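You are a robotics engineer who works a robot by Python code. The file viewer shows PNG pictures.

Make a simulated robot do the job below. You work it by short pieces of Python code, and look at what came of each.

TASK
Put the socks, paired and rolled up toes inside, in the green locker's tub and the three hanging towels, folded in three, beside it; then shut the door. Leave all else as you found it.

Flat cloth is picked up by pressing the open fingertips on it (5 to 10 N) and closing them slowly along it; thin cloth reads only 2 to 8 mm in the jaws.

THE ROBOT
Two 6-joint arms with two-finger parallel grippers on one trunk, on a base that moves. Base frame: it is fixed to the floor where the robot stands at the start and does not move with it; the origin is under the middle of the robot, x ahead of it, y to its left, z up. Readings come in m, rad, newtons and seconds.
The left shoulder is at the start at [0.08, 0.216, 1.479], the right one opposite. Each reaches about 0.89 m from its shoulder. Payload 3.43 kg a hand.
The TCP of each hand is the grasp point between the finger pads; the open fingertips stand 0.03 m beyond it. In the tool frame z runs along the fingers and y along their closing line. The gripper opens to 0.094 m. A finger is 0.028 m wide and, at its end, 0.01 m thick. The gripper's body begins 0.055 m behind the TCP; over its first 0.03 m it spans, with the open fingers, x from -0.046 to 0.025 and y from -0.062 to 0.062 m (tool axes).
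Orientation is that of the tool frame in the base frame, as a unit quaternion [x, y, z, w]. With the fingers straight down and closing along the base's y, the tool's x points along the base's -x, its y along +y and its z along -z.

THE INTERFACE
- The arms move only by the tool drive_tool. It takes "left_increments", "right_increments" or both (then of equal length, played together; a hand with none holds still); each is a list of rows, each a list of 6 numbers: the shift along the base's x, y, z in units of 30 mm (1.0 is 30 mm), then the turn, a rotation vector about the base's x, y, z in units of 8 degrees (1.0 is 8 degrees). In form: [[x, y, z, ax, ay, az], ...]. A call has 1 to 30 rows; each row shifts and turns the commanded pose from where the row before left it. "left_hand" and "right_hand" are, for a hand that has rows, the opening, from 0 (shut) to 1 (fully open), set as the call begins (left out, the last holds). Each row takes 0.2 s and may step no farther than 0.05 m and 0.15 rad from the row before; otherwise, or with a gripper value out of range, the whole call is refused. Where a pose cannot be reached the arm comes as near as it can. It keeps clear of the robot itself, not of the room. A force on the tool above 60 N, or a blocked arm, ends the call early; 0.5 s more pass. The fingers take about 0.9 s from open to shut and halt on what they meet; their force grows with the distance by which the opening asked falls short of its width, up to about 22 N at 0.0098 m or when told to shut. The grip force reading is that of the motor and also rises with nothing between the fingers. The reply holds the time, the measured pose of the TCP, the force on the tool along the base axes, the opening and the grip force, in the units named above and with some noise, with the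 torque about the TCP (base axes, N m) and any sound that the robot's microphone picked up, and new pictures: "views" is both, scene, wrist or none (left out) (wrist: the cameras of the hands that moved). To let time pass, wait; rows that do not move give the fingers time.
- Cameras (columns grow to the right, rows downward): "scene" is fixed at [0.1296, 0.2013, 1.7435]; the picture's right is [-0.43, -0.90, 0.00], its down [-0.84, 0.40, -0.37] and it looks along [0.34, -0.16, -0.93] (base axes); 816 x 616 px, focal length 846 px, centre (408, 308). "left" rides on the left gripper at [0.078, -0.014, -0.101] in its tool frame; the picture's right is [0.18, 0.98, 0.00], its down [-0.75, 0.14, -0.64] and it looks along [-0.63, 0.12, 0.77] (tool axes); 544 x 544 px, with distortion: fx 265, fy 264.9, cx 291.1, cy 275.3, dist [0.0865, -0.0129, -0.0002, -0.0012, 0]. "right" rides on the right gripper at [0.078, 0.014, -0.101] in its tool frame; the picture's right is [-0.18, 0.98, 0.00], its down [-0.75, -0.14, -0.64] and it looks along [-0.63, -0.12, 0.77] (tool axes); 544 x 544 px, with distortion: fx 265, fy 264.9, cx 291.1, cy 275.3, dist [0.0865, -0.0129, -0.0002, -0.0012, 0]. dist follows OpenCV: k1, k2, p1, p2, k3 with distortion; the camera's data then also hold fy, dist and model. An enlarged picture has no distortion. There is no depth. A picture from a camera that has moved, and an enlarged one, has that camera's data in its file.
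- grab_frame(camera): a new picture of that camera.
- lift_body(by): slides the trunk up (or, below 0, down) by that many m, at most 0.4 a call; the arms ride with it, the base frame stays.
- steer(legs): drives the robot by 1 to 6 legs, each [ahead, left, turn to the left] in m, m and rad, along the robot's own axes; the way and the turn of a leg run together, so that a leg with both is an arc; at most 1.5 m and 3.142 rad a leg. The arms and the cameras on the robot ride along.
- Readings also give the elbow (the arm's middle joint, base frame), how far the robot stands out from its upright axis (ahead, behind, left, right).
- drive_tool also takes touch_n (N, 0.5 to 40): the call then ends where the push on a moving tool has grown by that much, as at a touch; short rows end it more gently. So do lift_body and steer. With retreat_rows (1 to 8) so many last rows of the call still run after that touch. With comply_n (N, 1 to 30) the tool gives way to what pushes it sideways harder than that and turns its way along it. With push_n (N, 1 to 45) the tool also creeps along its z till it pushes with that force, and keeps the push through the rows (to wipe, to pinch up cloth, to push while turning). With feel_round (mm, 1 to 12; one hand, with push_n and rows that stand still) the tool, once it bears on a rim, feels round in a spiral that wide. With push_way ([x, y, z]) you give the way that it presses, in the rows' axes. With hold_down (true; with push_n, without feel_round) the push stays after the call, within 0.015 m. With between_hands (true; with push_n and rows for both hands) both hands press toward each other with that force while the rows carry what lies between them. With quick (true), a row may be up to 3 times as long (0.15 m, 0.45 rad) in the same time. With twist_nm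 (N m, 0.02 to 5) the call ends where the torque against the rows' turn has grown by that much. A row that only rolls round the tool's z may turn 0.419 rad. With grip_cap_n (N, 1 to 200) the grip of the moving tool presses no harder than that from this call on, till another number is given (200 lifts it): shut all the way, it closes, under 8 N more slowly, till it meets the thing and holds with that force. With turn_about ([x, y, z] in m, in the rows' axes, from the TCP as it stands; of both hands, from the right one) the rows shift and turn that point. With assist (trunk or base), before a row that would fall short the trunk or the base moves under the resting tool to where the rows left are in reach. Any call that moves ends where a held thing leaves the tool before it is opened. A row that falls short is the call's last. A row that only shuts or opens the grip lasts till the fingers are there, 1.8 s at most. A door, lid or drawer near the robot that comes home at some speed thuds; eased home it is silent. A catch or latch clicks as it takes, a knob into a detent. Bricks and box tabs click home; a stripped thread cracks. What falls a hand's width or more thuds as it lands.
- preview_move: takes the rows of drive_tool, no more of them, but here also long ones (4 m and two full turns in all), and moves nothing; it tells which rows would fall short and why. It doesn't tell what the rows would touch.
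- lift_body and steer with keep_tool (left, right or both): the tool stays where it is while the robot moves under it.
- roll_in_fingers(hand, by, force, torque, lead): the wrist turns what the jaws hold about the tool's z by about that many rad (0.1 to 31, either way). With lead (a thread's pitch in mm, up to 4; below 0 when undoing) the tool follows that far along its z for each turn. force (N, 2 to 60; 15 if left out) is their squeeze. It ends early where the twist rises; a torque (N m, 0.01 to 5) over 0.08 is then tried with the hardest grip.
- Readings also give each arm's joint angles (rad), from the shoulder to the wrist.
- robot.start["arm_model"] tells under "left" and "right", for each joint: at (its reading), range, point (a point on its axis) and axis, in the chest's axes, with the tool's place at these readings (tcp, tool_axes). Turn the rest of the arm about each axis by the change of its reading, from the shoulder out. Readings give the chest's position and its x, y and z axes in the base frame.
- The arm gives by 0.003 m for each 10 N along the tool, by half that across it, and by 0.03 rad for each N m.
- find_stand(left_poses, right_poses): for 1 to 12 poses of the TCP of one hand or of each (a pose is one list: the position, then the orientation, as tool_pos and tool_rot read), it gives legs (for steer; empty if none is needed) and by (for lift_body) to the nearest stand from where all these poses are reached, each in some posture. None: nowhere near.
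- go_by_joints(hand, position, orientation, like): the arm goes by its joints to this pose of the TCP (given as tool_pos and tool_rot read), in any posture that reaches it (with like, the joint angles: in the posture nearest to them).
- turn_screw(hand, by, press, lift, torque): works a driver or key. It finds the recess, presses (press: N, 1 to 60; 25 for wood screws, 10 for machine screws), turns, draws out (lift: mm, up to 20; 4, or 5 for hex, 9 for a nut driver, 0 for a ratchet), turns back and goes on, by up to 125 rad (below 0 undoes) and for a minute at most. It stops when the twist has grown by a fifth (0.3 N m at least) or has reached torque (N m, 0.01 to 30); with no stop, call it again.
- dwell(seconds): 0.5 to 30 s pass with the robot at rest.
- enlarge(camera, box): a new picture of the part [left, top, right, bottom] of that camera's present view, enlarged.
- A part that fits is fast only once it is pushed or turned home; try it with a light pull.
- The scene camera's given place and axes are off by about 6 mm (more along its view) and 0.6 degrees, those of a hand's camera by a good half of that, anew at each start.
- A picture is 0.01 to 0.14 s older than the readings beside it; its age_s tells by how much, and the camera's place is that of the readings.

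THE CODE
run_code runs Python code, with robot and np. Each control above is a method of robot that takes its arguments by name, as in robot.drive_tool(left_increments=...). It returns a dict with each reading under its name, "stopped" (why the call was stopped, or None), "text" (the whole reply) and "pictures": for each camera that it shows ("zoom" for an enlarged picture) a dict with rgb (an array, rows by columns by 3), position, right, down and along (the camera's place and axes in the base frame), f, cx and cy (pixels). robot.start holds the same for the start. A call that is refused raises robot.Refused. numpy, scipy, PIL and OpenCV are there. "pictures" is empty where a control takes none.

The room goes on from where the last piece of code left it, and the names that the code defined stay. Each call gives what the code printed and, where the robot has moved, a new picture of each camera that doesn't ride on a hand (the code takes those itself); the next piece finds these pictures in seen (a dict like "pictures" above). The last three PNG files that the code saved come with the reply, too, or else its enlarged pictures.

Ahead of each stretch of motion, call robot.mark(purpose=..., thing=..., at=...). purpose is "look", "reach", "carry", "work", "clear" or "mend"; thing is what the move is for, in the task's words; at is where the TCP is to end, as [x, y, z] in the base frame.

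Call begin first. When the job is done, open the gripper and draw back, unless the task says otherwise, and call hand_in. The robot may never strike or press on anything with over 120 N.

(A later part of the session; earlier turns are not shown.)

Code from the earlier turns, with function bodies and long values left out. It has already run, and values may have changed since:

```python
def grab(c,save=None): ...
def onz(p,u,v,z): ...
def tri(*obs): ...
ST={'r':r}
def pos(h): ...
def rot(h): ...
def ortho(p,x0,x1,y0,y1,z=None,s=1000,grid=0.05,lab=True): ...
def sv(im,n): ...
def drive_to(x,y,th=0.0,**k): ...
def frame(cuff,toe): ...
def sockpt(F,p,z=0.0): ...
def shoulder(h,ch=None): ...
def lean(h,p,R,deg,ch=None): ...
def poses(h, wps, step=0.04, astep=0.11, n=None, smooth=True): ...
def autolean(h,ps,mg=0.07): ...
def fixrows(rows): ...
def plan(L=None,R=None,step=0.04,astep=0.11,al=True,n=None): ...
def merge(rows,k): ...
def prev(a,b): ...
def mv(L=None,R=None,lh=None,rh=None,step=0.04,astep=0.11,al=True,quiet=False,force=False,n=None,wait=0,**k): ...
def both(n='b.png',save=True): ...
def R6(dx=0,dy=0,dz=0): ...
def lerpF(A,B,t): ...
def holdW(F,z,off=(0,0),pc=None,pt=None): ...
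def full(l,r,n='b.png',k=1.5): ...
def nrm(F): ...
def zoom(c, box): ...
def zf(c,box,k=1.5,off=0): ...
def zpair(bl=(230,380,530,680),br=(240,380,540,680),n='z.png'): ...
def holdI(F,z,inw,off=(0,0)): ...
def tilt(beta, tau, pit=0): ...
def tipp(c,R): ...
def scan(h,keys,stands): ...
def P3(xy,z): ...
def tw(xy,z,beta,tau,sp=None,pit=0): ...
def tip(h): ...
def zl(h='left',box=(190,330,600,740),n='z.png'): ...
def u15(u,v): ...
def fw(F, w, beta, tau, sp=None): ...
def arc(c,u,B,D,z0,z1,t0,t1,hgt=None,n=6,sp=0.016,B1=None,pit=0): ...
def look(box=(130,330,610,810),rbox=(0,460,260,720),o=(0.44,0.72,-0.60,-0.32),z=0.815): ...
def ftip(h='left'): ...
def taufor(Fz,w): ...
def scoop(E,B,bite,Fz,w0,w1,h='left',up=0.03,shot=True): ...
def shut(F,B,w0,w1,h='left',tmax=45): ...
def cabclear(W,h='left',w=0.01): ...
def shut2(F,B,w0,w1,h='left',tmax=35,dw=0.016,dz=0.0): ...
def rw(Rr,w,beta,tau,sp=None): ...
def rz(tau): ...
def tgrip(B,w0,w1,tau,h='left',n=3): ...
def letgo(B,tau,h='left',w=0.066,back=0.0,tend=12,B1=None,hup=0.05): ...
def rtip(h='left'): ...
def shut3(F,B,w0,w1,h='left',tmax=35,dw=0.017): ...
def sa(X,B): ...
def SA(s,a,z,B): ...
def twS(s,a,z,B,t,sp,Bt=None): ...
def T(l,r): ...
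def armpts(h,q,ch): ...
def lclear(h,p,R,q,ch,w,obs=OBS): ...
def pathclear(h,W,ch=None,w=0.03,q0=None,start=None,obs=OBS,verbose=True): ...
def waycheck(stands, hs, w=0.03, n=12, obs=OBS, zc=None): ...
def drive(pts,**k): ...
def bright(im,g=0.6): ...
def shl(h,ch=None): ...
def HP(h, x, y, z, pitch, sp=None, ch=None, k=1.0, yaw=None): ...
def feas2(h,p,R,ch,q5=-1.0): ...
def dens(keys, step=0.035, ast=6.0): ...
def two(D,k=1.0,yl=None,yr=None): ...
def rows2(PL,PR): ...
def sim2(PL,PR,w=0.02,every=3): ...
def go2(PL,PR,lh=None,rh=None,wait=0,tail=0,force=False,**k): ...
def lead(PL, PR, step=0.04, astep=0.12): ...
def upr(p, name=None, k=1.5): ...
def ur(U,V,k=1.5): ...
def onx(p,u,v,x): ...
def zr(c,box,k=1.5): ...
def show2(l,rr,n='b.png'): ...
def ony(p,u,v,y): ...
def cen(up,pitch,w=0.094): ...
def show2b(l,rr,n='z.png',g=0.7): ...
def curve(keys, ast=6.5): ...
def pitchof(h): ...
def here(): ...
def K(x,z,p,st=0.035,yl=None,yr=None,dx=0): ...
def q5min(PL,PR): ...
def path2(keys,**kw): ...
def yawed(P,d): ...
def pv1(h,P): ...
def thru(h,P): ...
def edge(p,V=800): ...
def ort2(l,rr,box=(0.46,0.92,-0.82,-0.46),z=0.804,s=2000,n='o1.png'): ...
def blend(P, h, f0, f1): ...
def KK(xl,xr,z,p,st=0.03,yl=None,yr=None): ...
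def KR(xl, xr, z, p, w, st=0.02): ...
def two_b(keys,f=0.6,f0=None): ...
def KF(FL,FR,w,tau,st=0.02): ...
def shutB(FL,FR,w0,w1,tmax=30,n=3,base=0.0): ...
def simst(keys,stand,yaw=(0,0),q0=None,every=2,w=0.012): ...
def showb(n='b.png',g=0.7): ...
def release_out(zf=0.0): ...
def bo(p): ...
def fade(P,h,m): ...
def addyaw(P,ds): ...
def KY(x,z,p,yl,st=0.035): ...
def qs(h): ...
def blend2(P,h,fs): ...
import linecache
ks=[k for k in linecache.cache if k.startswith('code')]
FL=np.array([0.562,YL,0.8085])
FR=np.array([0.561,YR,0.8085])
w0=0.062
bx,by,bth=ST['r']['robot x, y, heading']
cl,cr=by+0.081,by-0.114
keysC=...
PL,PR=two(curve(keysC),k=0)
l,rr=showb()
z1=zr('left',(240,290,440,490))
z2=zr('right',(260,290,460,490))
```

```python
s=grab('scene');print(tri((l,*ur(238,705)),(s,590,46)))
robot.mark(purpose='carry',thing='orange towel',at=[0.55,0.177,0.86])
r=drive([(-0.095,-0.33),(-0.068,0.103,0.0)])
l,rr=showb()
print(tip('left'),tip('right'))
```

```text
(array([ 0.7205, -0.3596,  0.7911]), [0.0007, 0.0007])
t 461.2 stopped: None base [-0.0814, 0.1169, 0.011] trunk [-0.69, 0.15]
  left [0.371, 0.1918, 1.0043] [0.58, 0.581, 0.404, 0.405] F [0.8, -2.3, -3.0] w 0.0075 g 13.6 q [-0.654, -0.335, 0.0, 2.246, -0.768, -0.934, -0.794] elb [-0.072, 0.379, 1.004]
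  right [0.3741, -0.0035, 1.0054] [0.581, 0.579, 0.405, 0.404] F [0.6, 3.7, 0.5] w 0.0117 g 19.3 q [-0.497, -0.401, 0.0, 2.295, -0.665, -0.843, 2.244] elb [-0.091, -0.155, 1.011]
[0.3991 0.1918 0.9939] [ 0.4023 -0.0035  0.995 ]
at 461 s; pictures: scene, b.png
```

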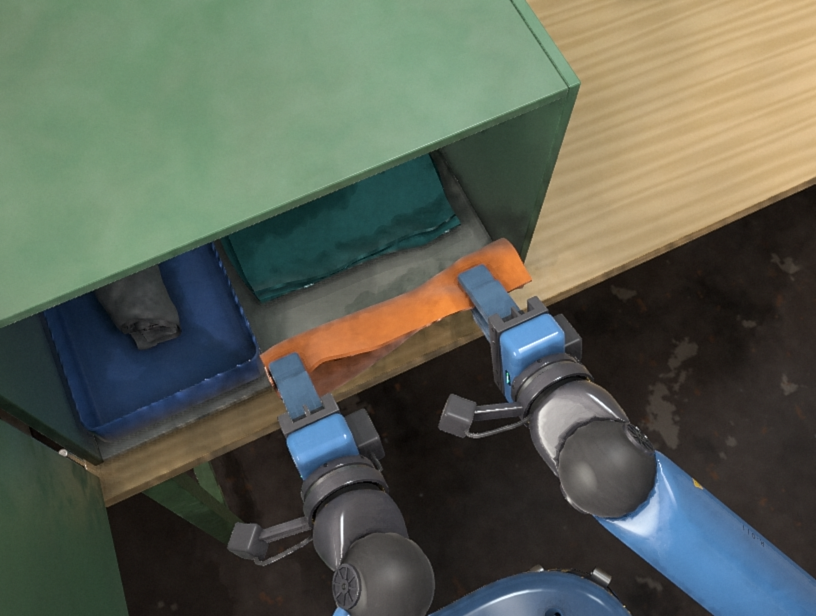

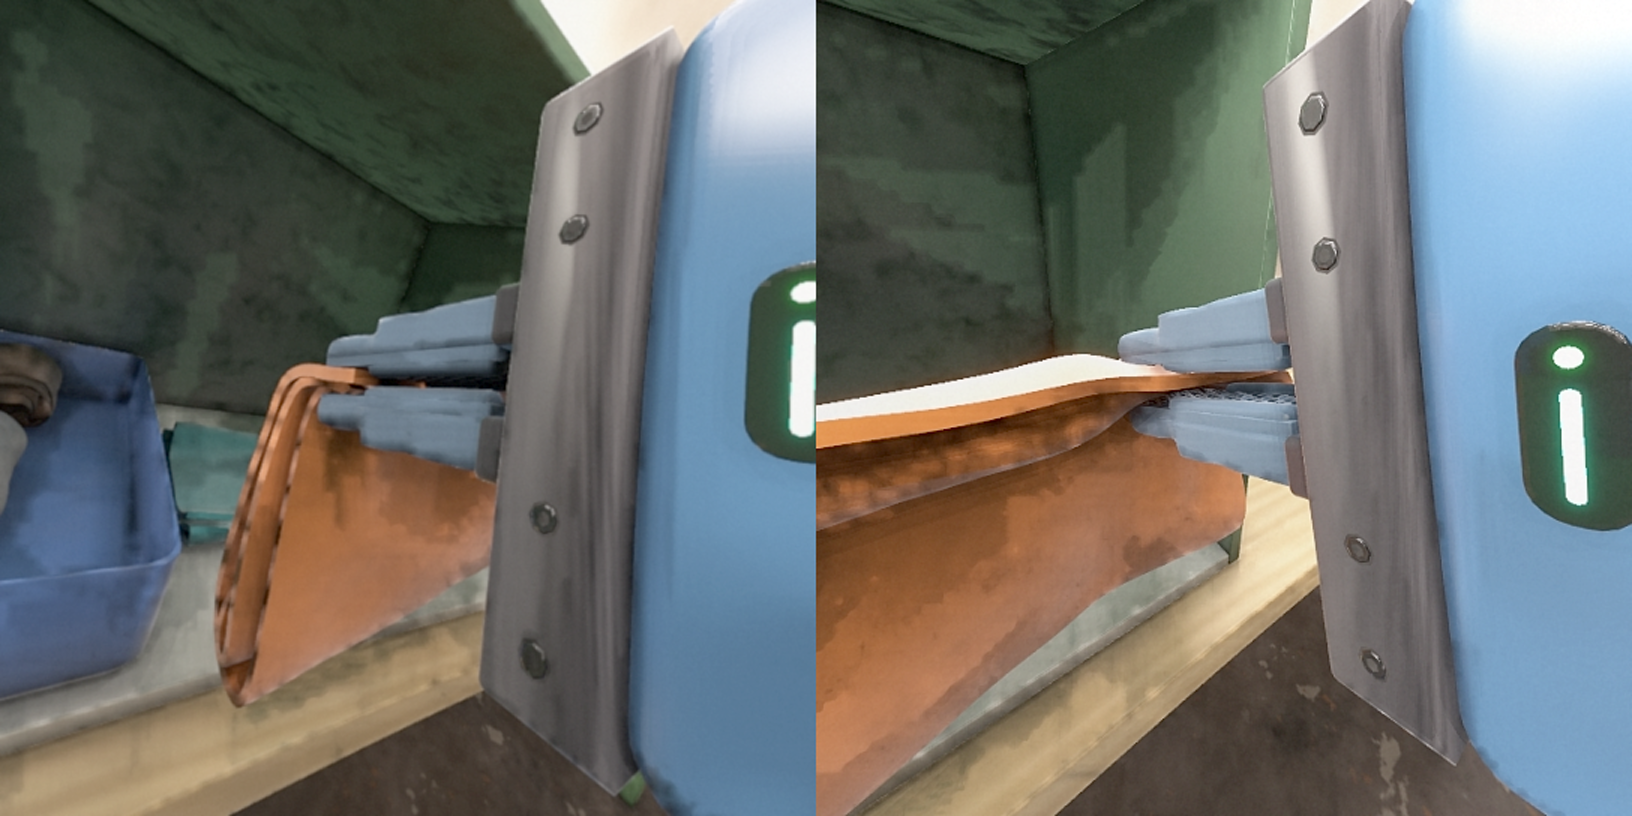

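```python
YL,YR=0.176,-0.019
keysL=[here(),KK(0.55,0.55,0.998,71,0.035),KK(0.685,0.685,0.994,71,0.03),KK(0.700,0.699,0.972,66,0.015),KK(0.635,0.634,0.901,51,0.025),KK(0.581,0.580,0.849,38,0.02),KK(0.567,0.567,0.835,35,0.01)]
PL,PR=two(curve(keysL),k=0)
for h,P in(('left',PL),('right',PR)): print(pathclear(h,P,w=0.012,verbose=False)[0])
sim2(PL,PR,every=2)
print(prev(*rows2(PL,PR)))
```

```text
(np.float64(0.011), 'h-tubF')
(np.float64(0.014), 'h-wallR')
0  [0.434 0.187 0.995] e0.000 m0.39 j3 dq0.09 c0.046 [-0.71 -0.9 ] [ 0.437 -0.009  0.996] e0.000 m0.33 j3 dq0.11 c0.073 [-0.56 -0.81] hh 0.025 zmin 0.966
2  [0.502 0.178 0.998] e0.000 m0.55 j3 dq0.08 c0.066 [-0.63 -0.85] [ 0.503 -0.017  0.998] e0.000 m0.47 j3 dq0.08 c0.035 [-0.42 -0.76] hh 0.025 zmin 0.967
4  [0.566 0.176 0.998] e0.000 m0.73 j3 dq0.09 c0.053 [-0.56 -0.79] [ 0.566 -0.019  0.998] e0.000 m0.64 j3 dq0.09 c0.014 [-0.35 -0.73] hh 0.025 zmin 0.967
6  [0.634 0.176 0.997] e0.000 m0.96 j3 dq0.12 c0.040 [-0.52 -0.71] [ 0.634 -0.019  0.997] e0.000 m0.87 j3 dq0.12 c0.014 [-0.31 -0.68] hh 0.025 zmin 0.966
8  [0.683 0.176 0.994] e0.000 m1.16 j3 dq0.09 c0.031 [-0.52 -0.64] [ 0.683 -0.019  0.994] e0.000 m1.06 j3 dq0.08 c0.014 [-0.3  -0.61] hh 0.025 zmin 0.963
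10  [0.7   0.176 0.973] e0.000 m1.25 j3 dq0.06 c0.026 [-0.46 -0.66] [ 0.699 -0.019  0.973] e0.000 m1.15 j6 dq0.05 c0.014 [-0.26 -0.65] hh 0.025 zmin 0.950
12  [0.676 0.176 0.938] e0.000 m1.24 j5 dq0.06 c0.033 [-0.38 -0.77] [ 0.675 -0.019  0.938] e0.000 m1.14 j3 dq0.07 c0.014 [-0.22 -0.77] hh 0.025 zmin 0.921
14  [0.636 0.176 0.902] e0.000 m1.11 j5 dq0.06 c0.027 [-0.32 -0.9 ] [ 0.635 -0.019  0.902] e0.000 m1.08 j3 dq0.06 c0.014 [-0.19 -0.9 ] hh 0.025 zmin 0.886
16  [0.605 0.176 0.872] e0.000 m1.00 j5 dq0.06 c0.022 [-0.26 -1.01] [ 0.604 -0.019  0.872] e0.000 m0.99 j5 dq0.06 c0.014 [-0.16 -1.01] hh 0.025 zmin 0.858
18  [0.58  0.176 0.848] e0.000 m0.92 j5 dq0.03 c0.013 [-0.23 -1.09] [ 0.58  -0.019  0.848] e0.000 m0.91 j5 dq0.03 c0.014 [-0.13 -1.1 ] hh 0.025 zmin 0.836
20  [0.567 0.176 0.835] e0.000 m0.88 j5 dq0.01 c0.011 [-0.21 -1.12] [ 0.567 -0.019  0.835] e0.000 m0.88 j5 dq0.01 c0.014 [-0.12 -1.13] hh 0.025 zmin 0.824
True
at 462 s; pictures: scene
```

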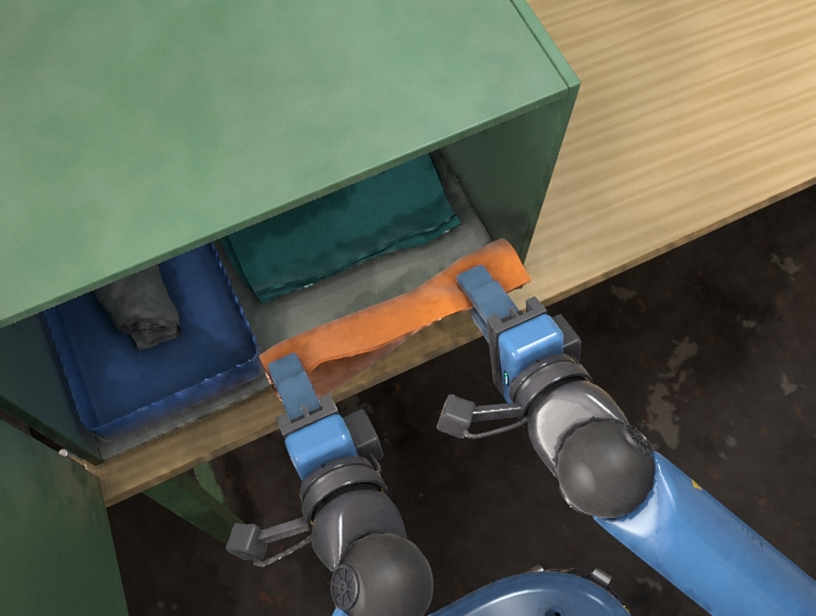

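```python
keysL=[here(),KK(0.46,0.46,0.997,70.5,0.03,0.178,-0.017),KK(0.56,0.56,0.998,71,0.035),KK(0.685,0.685,0.994,71,0.03),KK(0.700,0.699,0.972,66,0.015),KK(0.635,0.634,0.901,51,0.025),KK(0.581,0.580,0.849,38,0.02),KK(0.567,0.567,0.835,35,0.01)]
PL,PR=two(curve(keysL),k=0)
robot.mark(purpose='carry',thing='orange towel',at=[float(x) for x in PL[-1][0]])
r=go2(PL,PR)
l,rr=showb()
```

```text
t 467.0 stopped: None base [-0.0815, 0.1171, 0.011] trunk [-0.69, 0.15]
  left [0.5503, 0.1773, 0.8614] [0.674, 0.674, 0.212, 0.216] F [-0.2, -1.8, -1.0] w 0.0078 g 14.2 q [-0.347, 0.298, 0.0, 1.407, -0.206, -1.122, -1.203] elb [0.13, 0.283, 1.023]
  right [0.5497, -0.0174, 0.8608] [0.672, 0.675, 0.216, 0.213] F [0.4, 4.6, 2.2] w 0.0116 g 18.9 q [-0.178, 0.227, 0.0, 1.503, -0.119, -1.126, 1.777] elb [0.118, -0.079, 1.014]
   ["left joints allow a turn about the tool's z of: [1.745, -4.189]", "right joints allow a turn about the tool's z of: [1.222, -4.712]"]
at 467 s; pictures: scene, b.png
```

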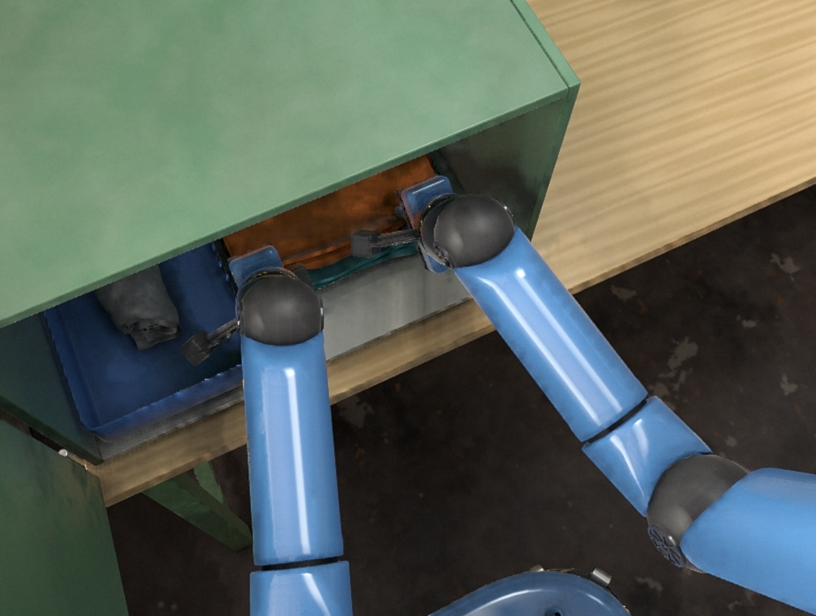

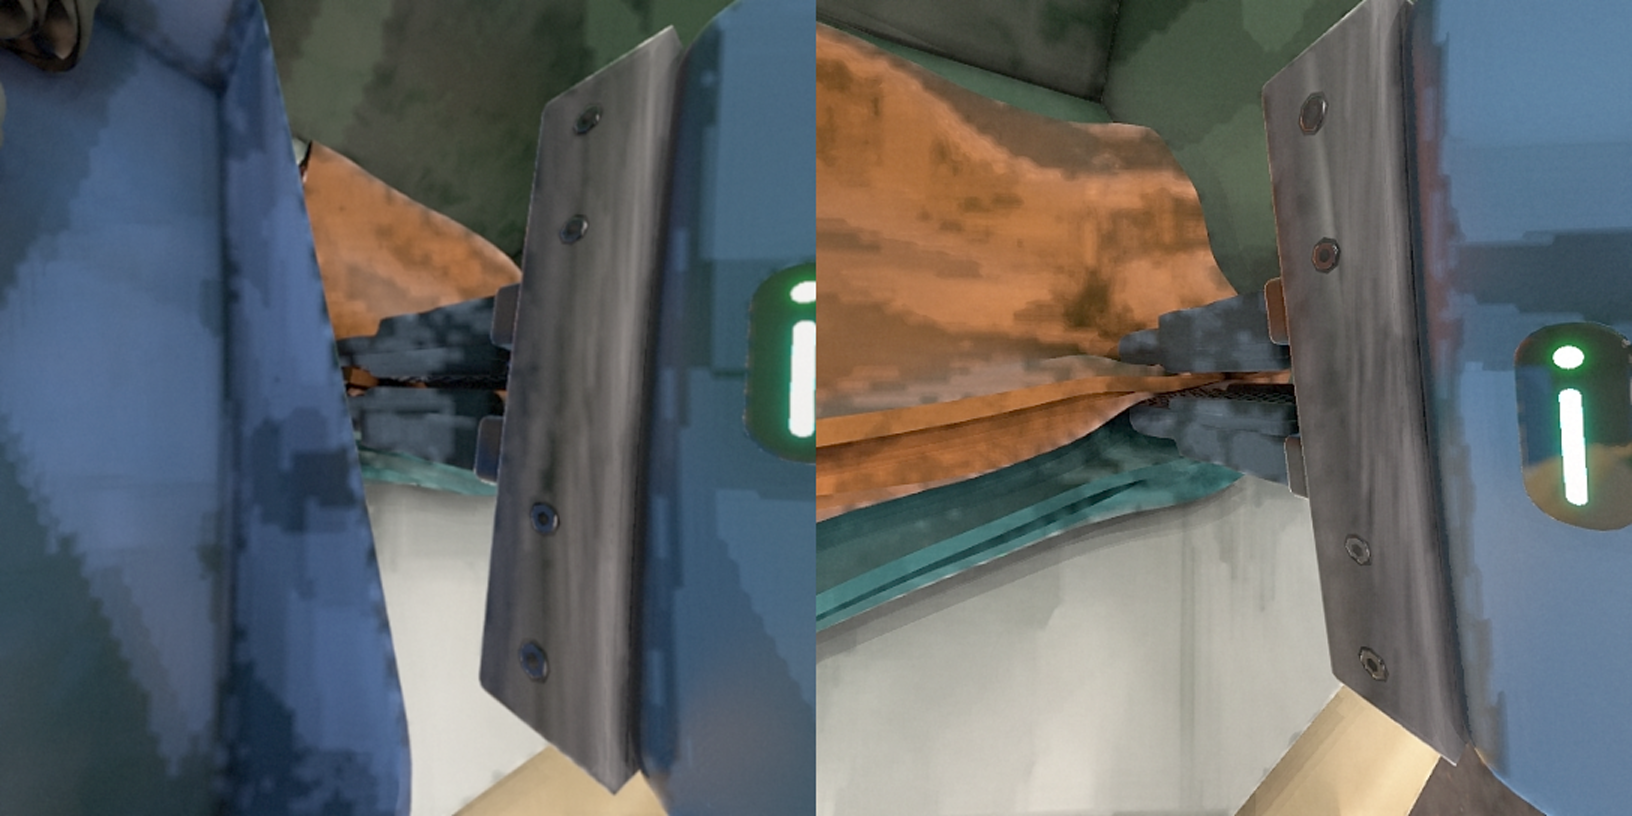

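```python
ort2(bo(l),bo(rr),box=(0.46,0.82,-0.12,0.24),z=0.832)
print(rtip('left'),rtip('right'))
print(np.round(ony(l,*ur(312,142),0.19),3),np.round(ony(rr,*ur(1150-816,128),-0.07),3))
```

```text
[0.5644 0.1771 0.8346] [ 0.5623 -0.0173  0.833 ]
[0.682 0.19  0.863] [ 0.711 -0.07   0.854]
at 467 s; pictures: o1.png
```

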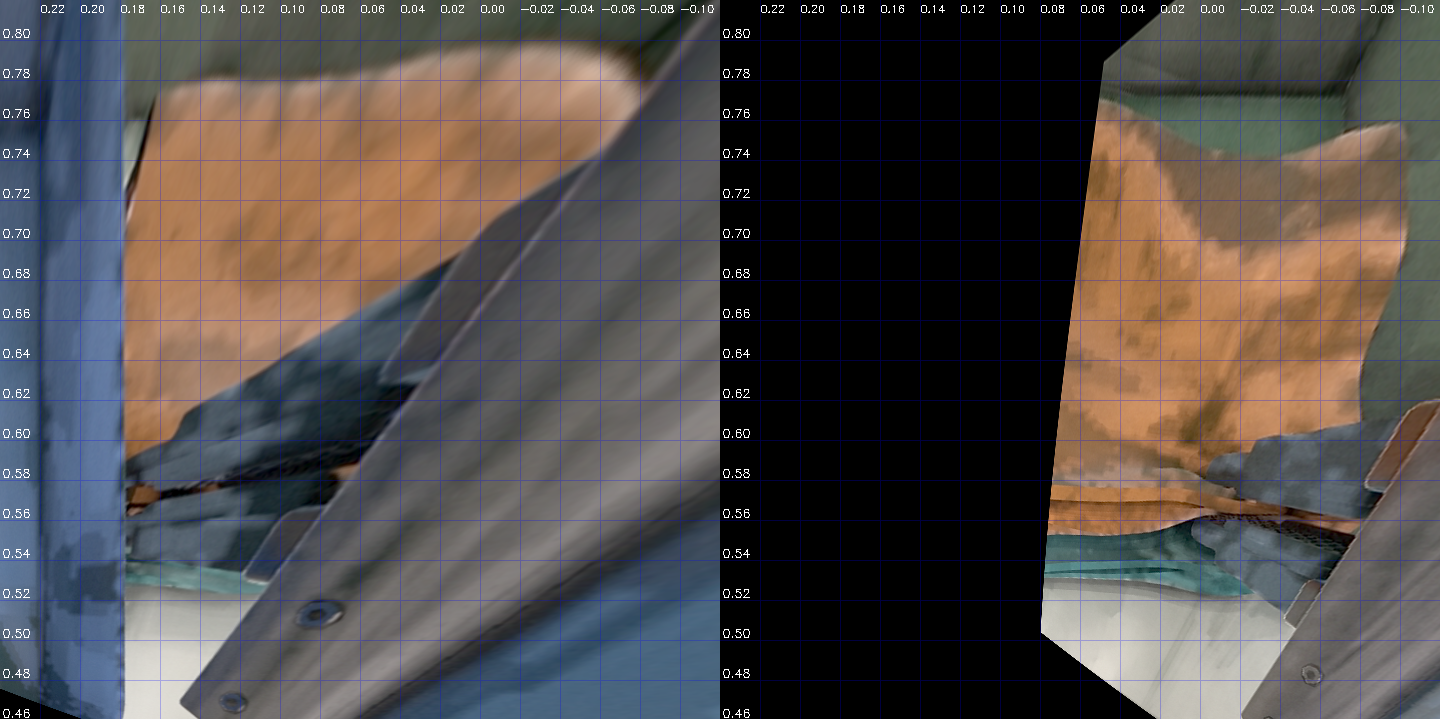

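```python
def release_out(zf=0.0,zend=0.935):
    rl,rr_=rtip('left'),rtip('right');w=0.048;z=max(rl[2],rr_[2])
    keys=[here(),KR(rl[0]-0.002,rr_[0]-0.002,z+0.002,35,w,0.008),KR(rl[0]-0.03,rr_[0]-0.03,z+0.005,35,w,0.014),KR(rl[0]-0.062,rr_[0]-0.062,z+0.011,37,w,0.018),KK(0.46,0.46,0.89+zf,48,0.03),KK(0.40,0.40,zend,58,0.035)]
    PL,PR=two(curve(keys),k=0)
    for h,P in(('left',PL),('right',PR)):
        c=pathclear(h,P,w=w,verbose=False)[0];print(c);assert c[0]>0.006
    return go2(PL,PR,lh=w/0.094,rh=w/0.094)
robot.mark(purpose='clear',thing='orange towel',at=[0.375,0.176,0.95])
r=release_out(0.008)
l,rr=showb()
gs=robot.enlarge(camera='scene',box=[190,130,530,390])['pictures']['zoom'];sv(bright(gs['rgb']),'s.png')
ort2(bo(l),bo(rr),box=(0.44,0.82,-0.12,0.24),z=0.835)
```

```text
(np.float64(0.013), 'h-tubF')
(np.float64(0.014), 'h-wallR')
t 470.2 stopped: None base [-0.0816, 0.1171, 0.011] trunk [-0.69, 0.15]
  left [0.3734, 0.1765, 0.9501] [0.619, 0.62, 0.343, 0.34] F [0.6, -1.2, -4.1] w 0.0479 g 0.2 q [-0.658, -0.262, 0.0, 2.138, -0.623, -1.068, -0.855] elb [-0.05, 0.364, 0.999]
  right [0.373, -0.019, 0.9509] [0.62, 0.619, 0.338, 0.342] F [0.8, 3.8, -0.6] w 0.0476 g 0.1 q [-0.386, -0.38, 0.0, 2.231, -0.426, -0.932, 2.059] elb [-0.09, -0.141, 1.009]
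   ["left joints allow a turn about the tool's z of: [2.094, -3.84]", "right joints allow a turn about the tool's z of: [0.873, -5.061]"]
at 470 s; pictures: scene, b.png, s.png, o1.png
```

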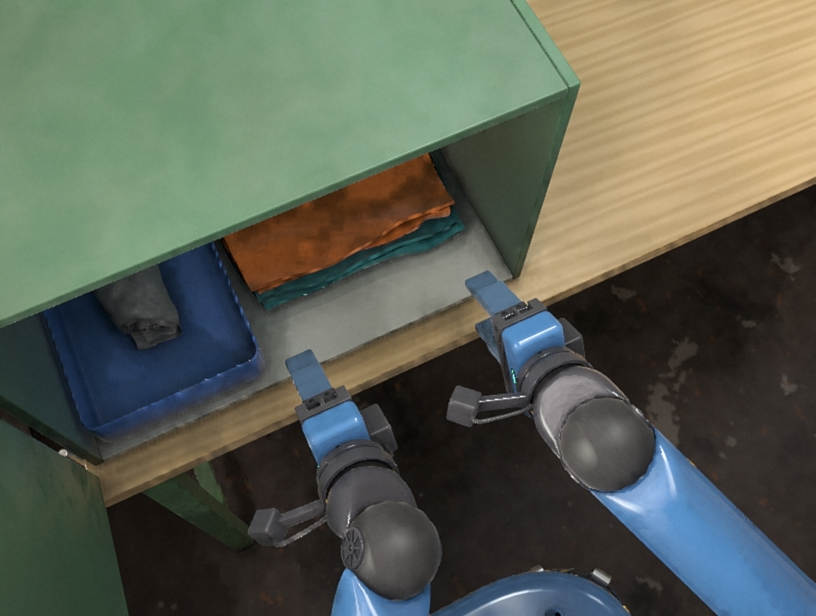

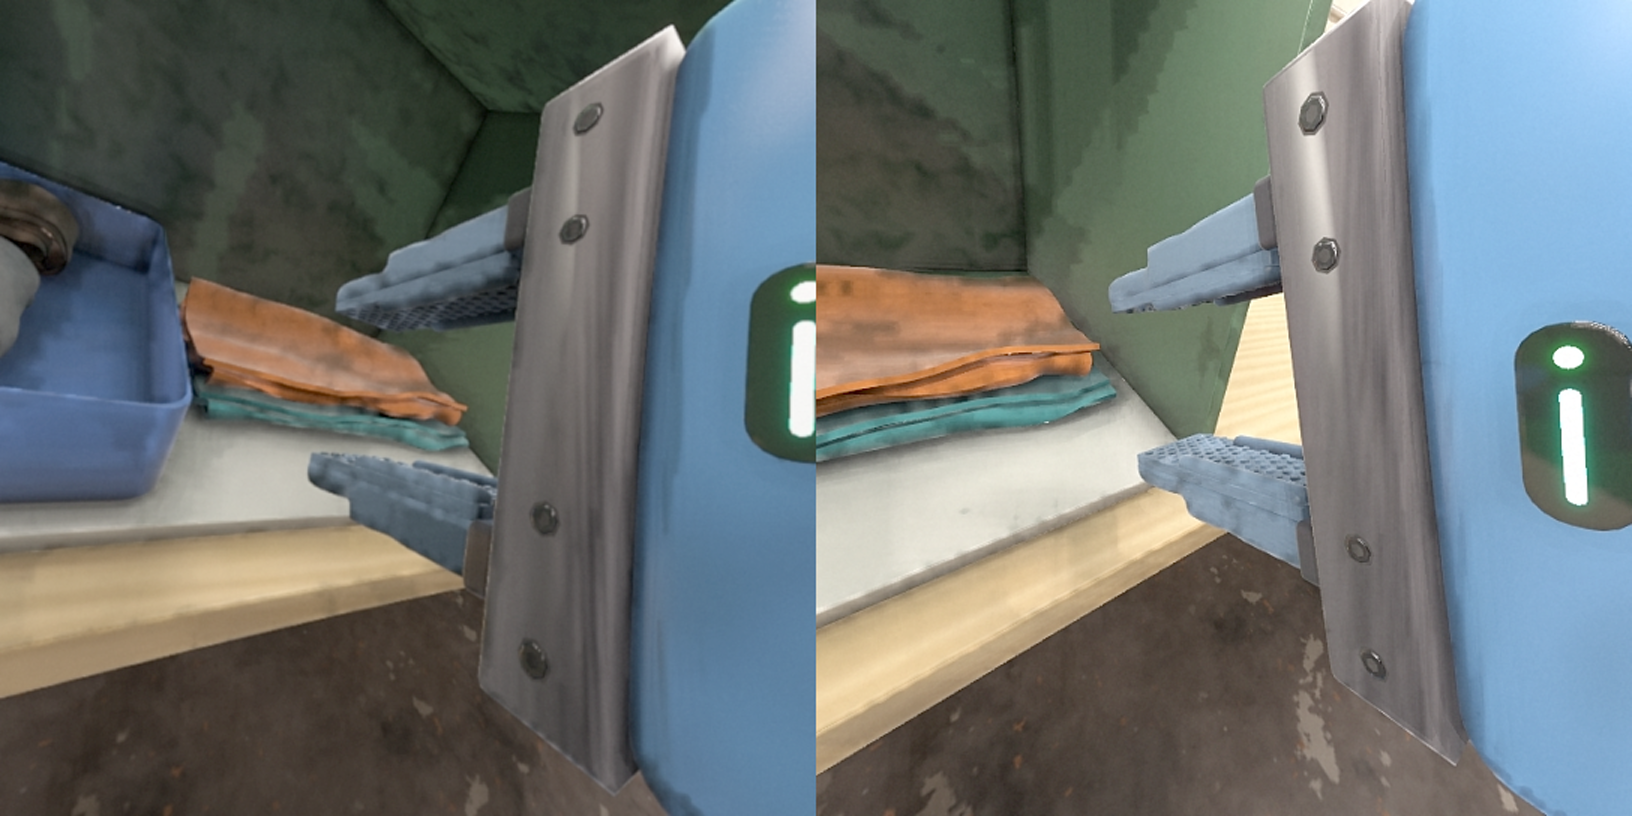

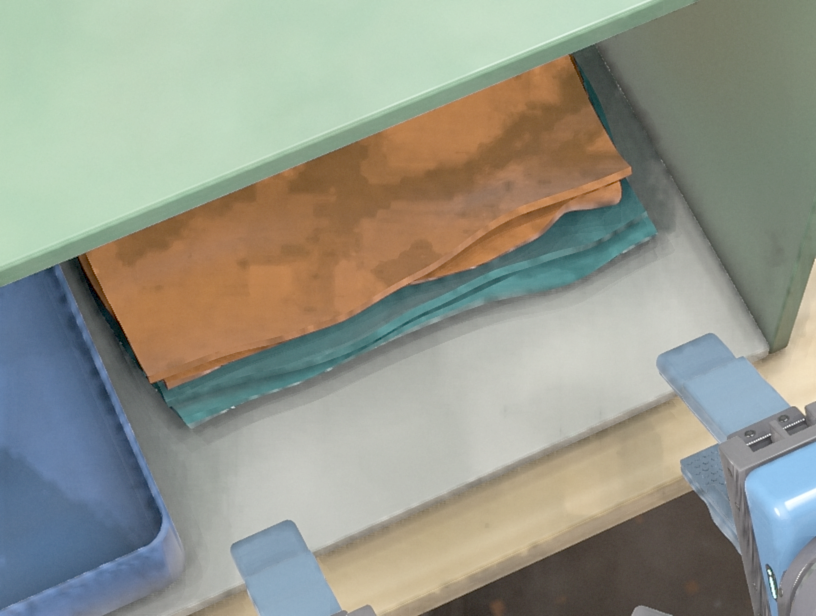

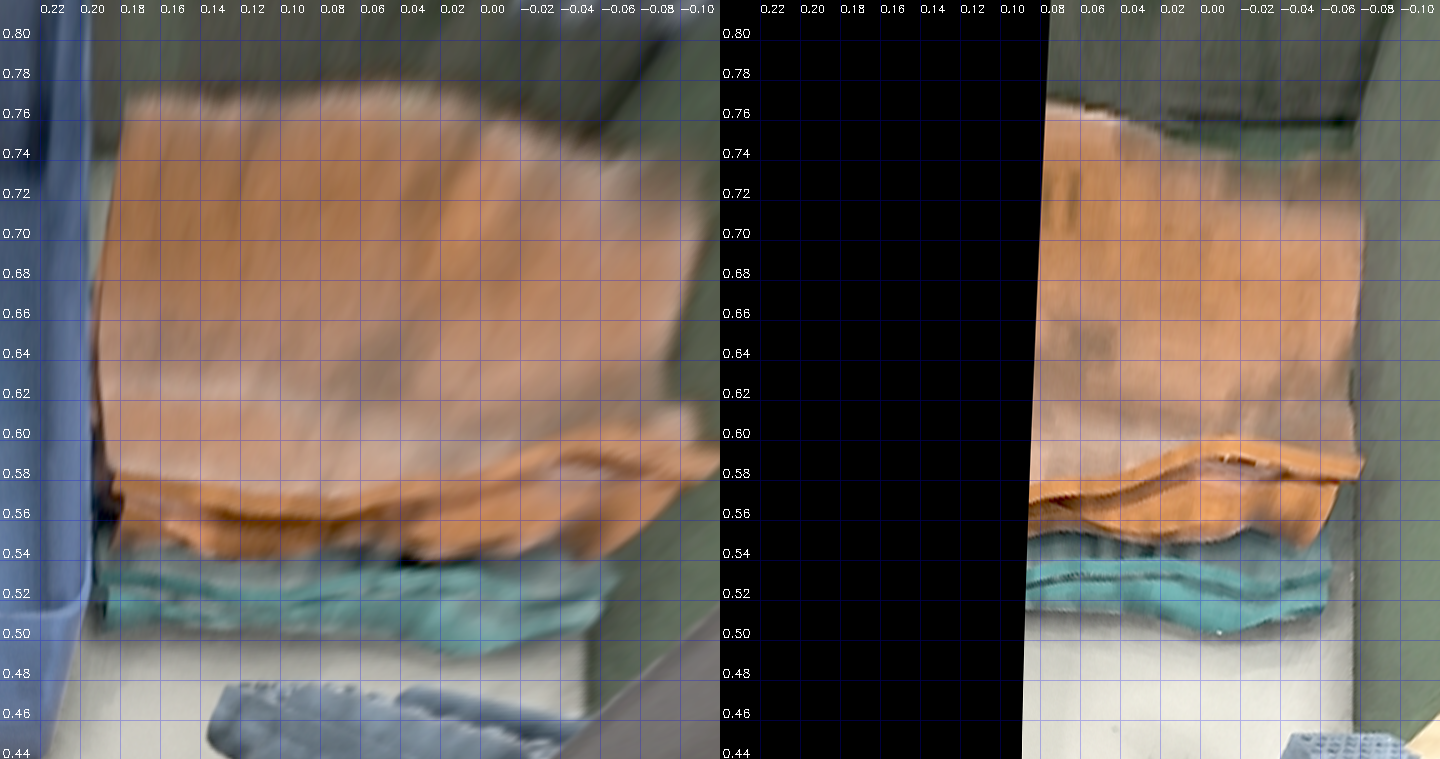

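```python
s=grab('scene')
print([l_ for l_ in ST['r']['text'].split('\n') if 'stands' in l_])
sv(np.hstack([ortho(s,-0.3,0.7,-0.9,0.6,z=z,s=500,grid=0.1) for z in (0.0,0.2)]),'o1.png')
print(np.round(ony(l,*ur(193,278),0.192),3))
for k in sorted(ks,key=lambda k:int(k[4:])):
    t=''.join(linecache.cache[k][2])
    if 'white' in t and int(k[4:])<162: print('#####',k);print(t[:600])
```

```text
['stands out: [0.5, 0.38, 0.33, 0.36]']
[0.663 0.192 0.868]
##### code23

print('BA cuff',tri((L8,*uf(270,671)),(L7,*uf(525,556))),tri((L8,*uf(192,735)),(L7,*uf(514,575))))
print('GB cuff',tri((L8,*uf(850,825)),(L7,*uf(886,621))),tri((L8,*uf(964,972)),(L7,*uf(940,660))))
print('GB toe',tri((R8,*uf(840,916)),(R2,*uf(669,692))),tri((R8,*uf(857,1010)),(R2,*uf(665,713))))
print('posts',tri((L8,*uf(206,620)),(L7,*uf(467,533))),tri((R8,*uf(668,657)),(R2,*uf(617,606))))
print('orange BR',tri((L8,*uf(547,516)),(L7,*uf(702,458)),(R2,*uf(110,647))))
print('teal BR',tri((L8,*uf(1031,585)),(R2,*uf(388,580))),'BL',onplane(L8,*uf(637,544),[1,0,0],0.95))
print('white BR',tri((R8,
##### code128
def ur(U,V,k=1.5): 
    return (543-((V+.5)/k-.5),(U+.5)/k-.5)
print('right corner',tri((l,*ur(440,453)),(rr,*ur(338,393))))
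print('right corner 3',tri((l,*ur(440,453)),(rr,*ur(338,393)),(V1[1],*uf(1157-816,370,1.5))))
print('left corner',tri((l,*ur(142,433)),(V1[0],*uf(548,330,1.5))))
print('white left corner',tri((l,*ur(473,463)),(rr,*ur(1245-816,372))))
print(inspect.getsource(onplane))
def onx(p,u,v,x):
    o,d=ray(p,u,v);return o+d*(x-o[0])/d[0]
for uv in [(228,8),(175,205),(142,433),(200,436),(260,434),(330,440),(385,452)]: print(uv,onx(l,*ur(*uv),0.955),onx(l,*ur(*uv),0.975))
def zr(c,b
at 470 s; pictures: o1.png
```

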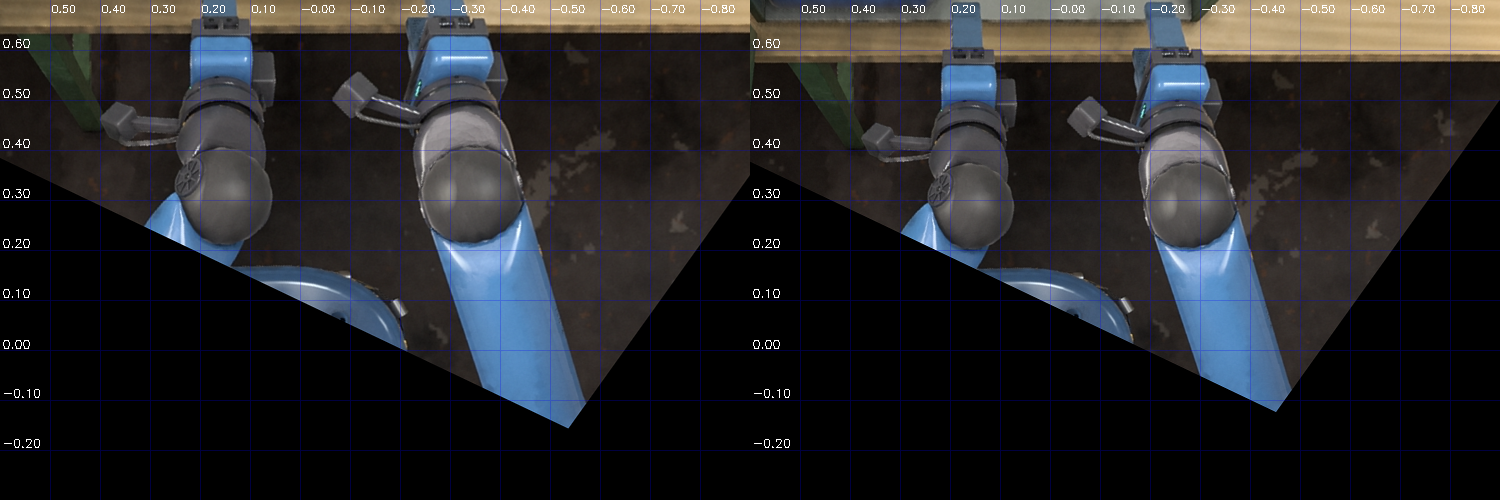

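```python
waycheck([(-0.082,-0.30,0),(0.207,-0.90,0)],{h:(pos(h),rot(h),qs(h)) for h in('left','right')},n=25,w=0.048)
robot.mark(purpose='reach',thing='white towel',at=[0.95,-0.853,0.965])
r=drive([(-0.082,-0.30),(0.209,-0.90,0.0)])
V1=both(save=False);show2(*V1)
print(tip('left'),tip('right'))
```

```text
[-0.082 -0.3    0.   ] {'left': (np.float64(0.038), 'f-wallR'), 'right': (np.float64(0.039), 'f-wallR')} {'left': array([ 0.374, -0.246,  0.95 ]), 'right': array([ 0.371, -0.441,  0.951])}
[ 0.207 -0.9    0.   ] {'left': (np.float64(0.126), 'f-wallR'), 'right': (np.float64(0.261), 'h-wallR')} {'left': array([ 0.663, -0.846,  0.95 ]), 'right': array([ 0.66 , -1.041,  0.951])}
t 476.7 stopped: None base [0.2027, -0.9161, -0.011] trunk [-0.69, 0.15]
  left [0.6569, -0.8623, 0.9498] [0.624, 0.614, 0.34, 0.344] F [0.6, -1.9, -4.9] w 0.0479 g 0.2 q [-0.658, -0.262, 0.0, 2.138, -0.623, -1.068, -0.855] elb [0.237, -0.668, 0.9989]
  right [0.6526, -1.0577, 0.9502] [0.626, 0.613, 0.335, 0.345] F [0.9, 2.4, 0.2] w 0.0476 g 0.1 q [-0.386, -0.38, 0.0, 2.229, -0.428, -0.93, 2.061] elb [0.187, -1.172, 1.009]
[ 0.6823 -0.8627  0.9338] [ 0.6779 -1.0583  0.9341]
at 477 s; pictures: scene, b.png
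```

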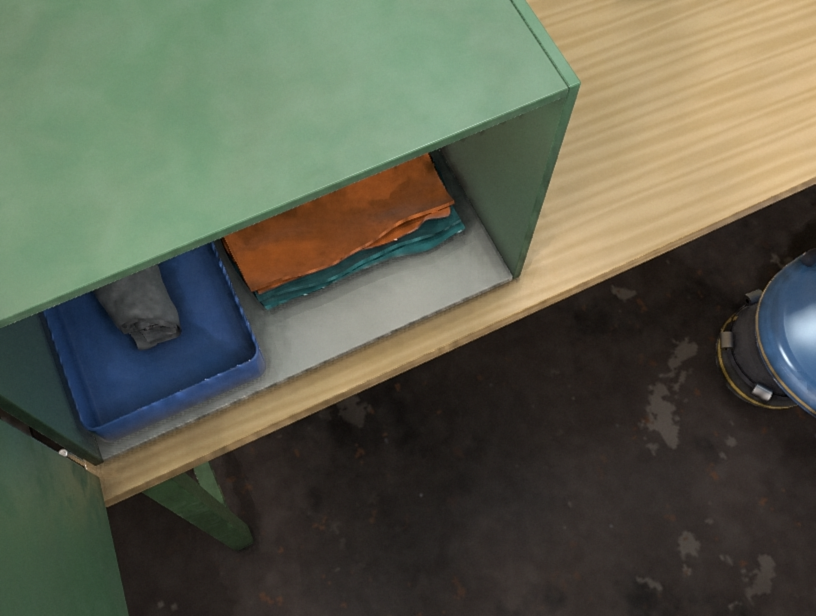

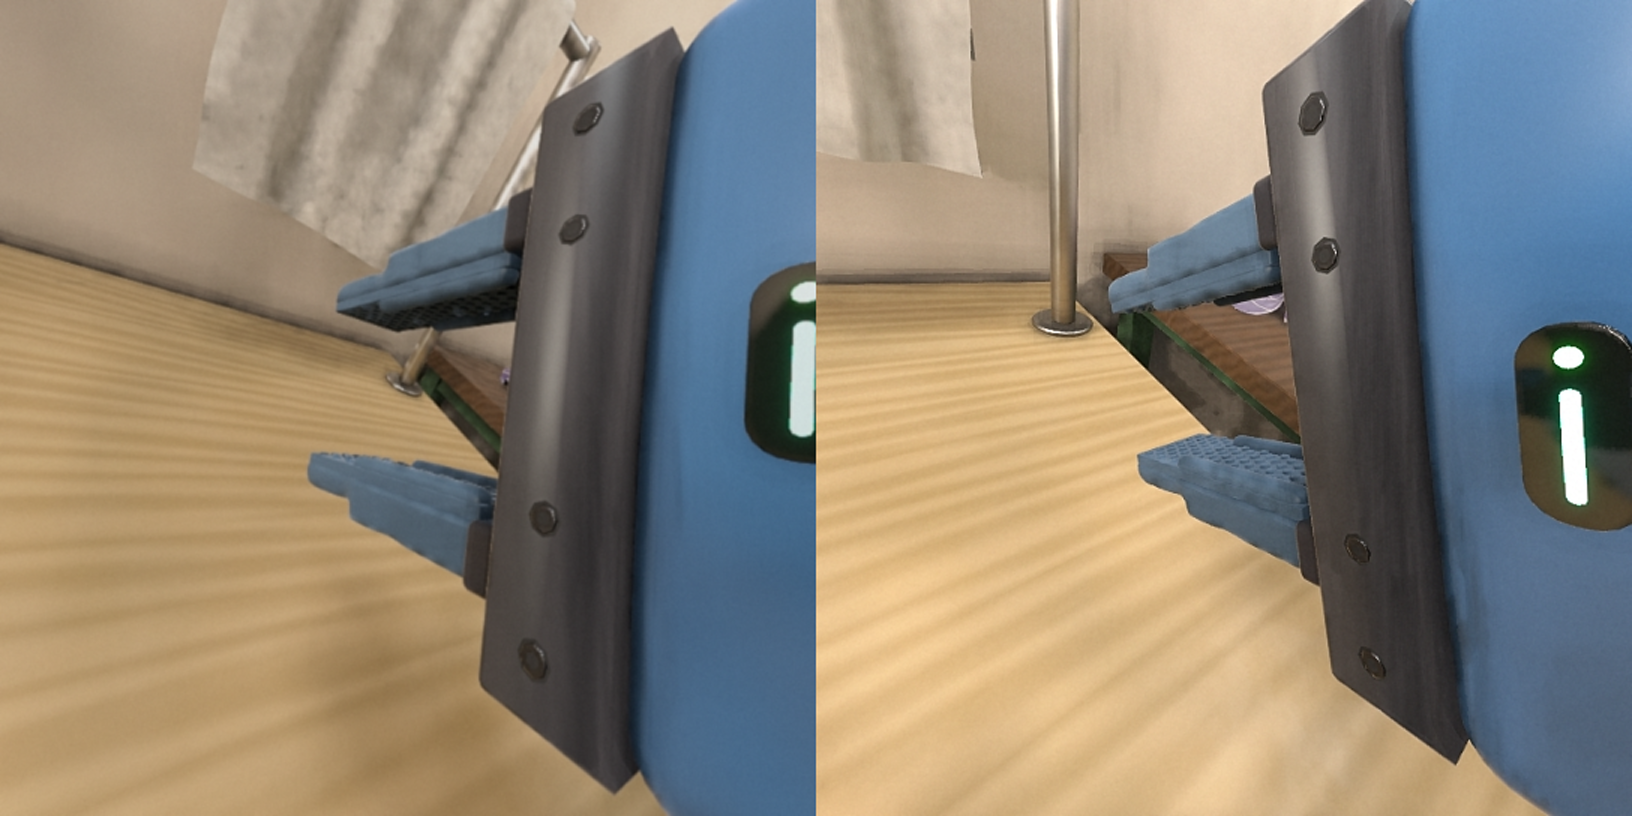

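```python
l,rr=V1
for x in (0.945,0.955,0.965,0.975):
    print(x,np.round(onx(l,*ur(193,168),x),4),np.round(onx(rr,*ur(982-816,177),x),4))
print('post',np.round(onz(rr,*ur(1063-816,322),0.803),3),np.round(onz(l,*ur(405,385),0.803),3))
print(shl('left'),shl('right'))
```

```text
0.945 [ 0.945  -0.8322  0.9503] [ 0.945  -1.0681  0.9407]
0.955 [ 0.955  -0.8335  0.9493] [ 0.955  -1.0706  0.9387]
0.965 [ 0.965  -0.8348  0.9482] [ 0.965  -1.0731  0.9367]
0.975 [ 0.975  -0.836   0.9471] [ 0.975  -1.0756  0.9347]
post [ 0.97  -1.136  0.803] [ 0.96  -1.138  0.803]
[ 0.2815 -0.7017  1.4605] [ 0.2793 -1.1329  1.4612]
at 477 s; pictures: none, as the robot has not moved
```

```python
YL,YR=-0.853,-1.055
best=None
for f in [1,1.04,0.96,1.08,0.92,1.13,0.87]:
    keys=[here(),K(0.75,0.93,68,0.035*f,-0.858,-1.056),K(0.85,0.947,102,0.03*f),(0.905,YL,0.974,0.905,YR,0.964,109,0.025*f)]
    PL,PR=two(curve(keys,ast=6.5*f));PL=fade(PL,'left',3);PR=fade(PR,'right',3);m=q5min(PL,PR)
    if best is None or m>best[0]+0.01: best=(m,PL,PR)
m,PL,PR=best;print(m)
sim2(PL,PR,0.094,1)
PL=thru('left',PL);PR=thru('right',PR)
robot.mark(purpose='reach',thing='white towel',at=[0.95,-0.853,0.975])
r=go2(PL,PR,lh=1.0,rh=1.0)
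V3=both(save=False);show2(*V3)
```

```text
0.1058529392342822
0  [ 0.721 -0.86   0.931] e0.000 m0.51 j3 dq0.25 c0.540 [-0.51 -0.82] [ 0.719 -1.057  0.931] e0.000 m0.45 j3 dq0.20 c0.842 [-0.29 -0.73] hh 0.043 zmin 0.880
1  [ 0.753 -0.858  0.93 ] e0.000 m0.61 j3 dq0.24 c0.547 [-0.32 -0.58] [ 0.753 -1.056  0.93 ] e0.000 m0.57 j3 dq0.18 c0.847 [-0.18 -0.55] hh 0.061 zmin 0.877
2  [ 0.777 -0.856  0.931] e0.000 m0.72 j3 dq0.35 c0.550 [ 0.   -0.35] [ 0.777 -1.056  0.931] e0.000 m0.68 j3 dq0.21 c0.854 [-0.01 -0.34] hh 0.081 zmin 0.874
3  [ 0.797 -0.855  0.934] e0.000 m0.85 j3 dq0.23 c0.550 [ 0.01 -0.12] [ 0.797 -1.055  0.934] e0.000 m0.81 j3 dq0.23 c0.854 [-0.02 -0.12] hh 0.083 zmin 0.871
4  [ 0.815 -0.854  0.938] e0.000 m0.99 j3 dq0.23 c0.550 [-0.01  0.11] [ 0.816 -1.055  0.938] e0.000 m0.96 j3 dq0.22 c0.854 [0.01 0.11] hh 0.084 zmin 0.869
5  [ 0.834 -0.853  0.943] e0.000 m1.14 j1 dq0.20 c0.550 [-0.01  0.3 ] [ 0.834 -1.055  0.943] e0.000 m1.10 j3 dq0.19 c0.853 [0.01 0.3 ] hh 0.082 zmin 0.853
6  [ 0.856 -0.853  0.949] e0.000 m1.22 j1 dq0.14 c0.550 [-0.    0.44] [ 0.856 -1.055  0.948] e0.000 m1.19 j1 dq0.14 c0.852 [0.01 0.44] hh 0.079 zmin 0.836
7  [ 0.88  -0.853  0.96 ] e0.000 m1.13 j3 dq0.12 c0.550 [-0.    0.54] [ 0.88  -1.055  0.955] e0.000 m1.16 j3 dq0.13 c0.851 [0.01 0.54] hh 0.076 zmin 0.828
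8  [ 0.905 -0.853  0.974] e0.000 m1.03 j3 dq0.10 c0.550 [-0.    0.59] [ 0.905 -1.055  0.964] e0.000 m1.03 j3 dq0.13 c0.850 [0.   0.62] hh 0.074 zmin 0.826
left yaw window -0.3 0.3
right yaw window -0.15 0.3
t 479.8 stopped: None base [0.2028, -0.9163, -0.011] trunk [-0.69, 0.15]
  left [0.8785, -0.8478, 0.9634] [0.46, 0.359, 0.501, 0.639] F [0.2, -0.9, -2.9] w 0.094 g 0.1 q [-0.23, 0.237, 0.0, 1.075, -0.014, 0.583, -1.559] elb [0.4, -0.732, 1.015]
  right [0.8798, -1.0596, 0.9535] [0.382, 0.436, 0.612, 0.538] F [1.4, 1.0, 0.9] w 0.094 g 0.1 q [-0.129, 0.223, 0.0, 1.054, -0.009, 0.625, 1.578] elb [0.396, -1.121, 1.014]
   ["left joints allow a turn about the tool's z of: [1.396, -4.538]", "right joints allow a turn about the tool's z of: [1.396, -4.538]"]
at 480 s; pictures: scene, b.png
```

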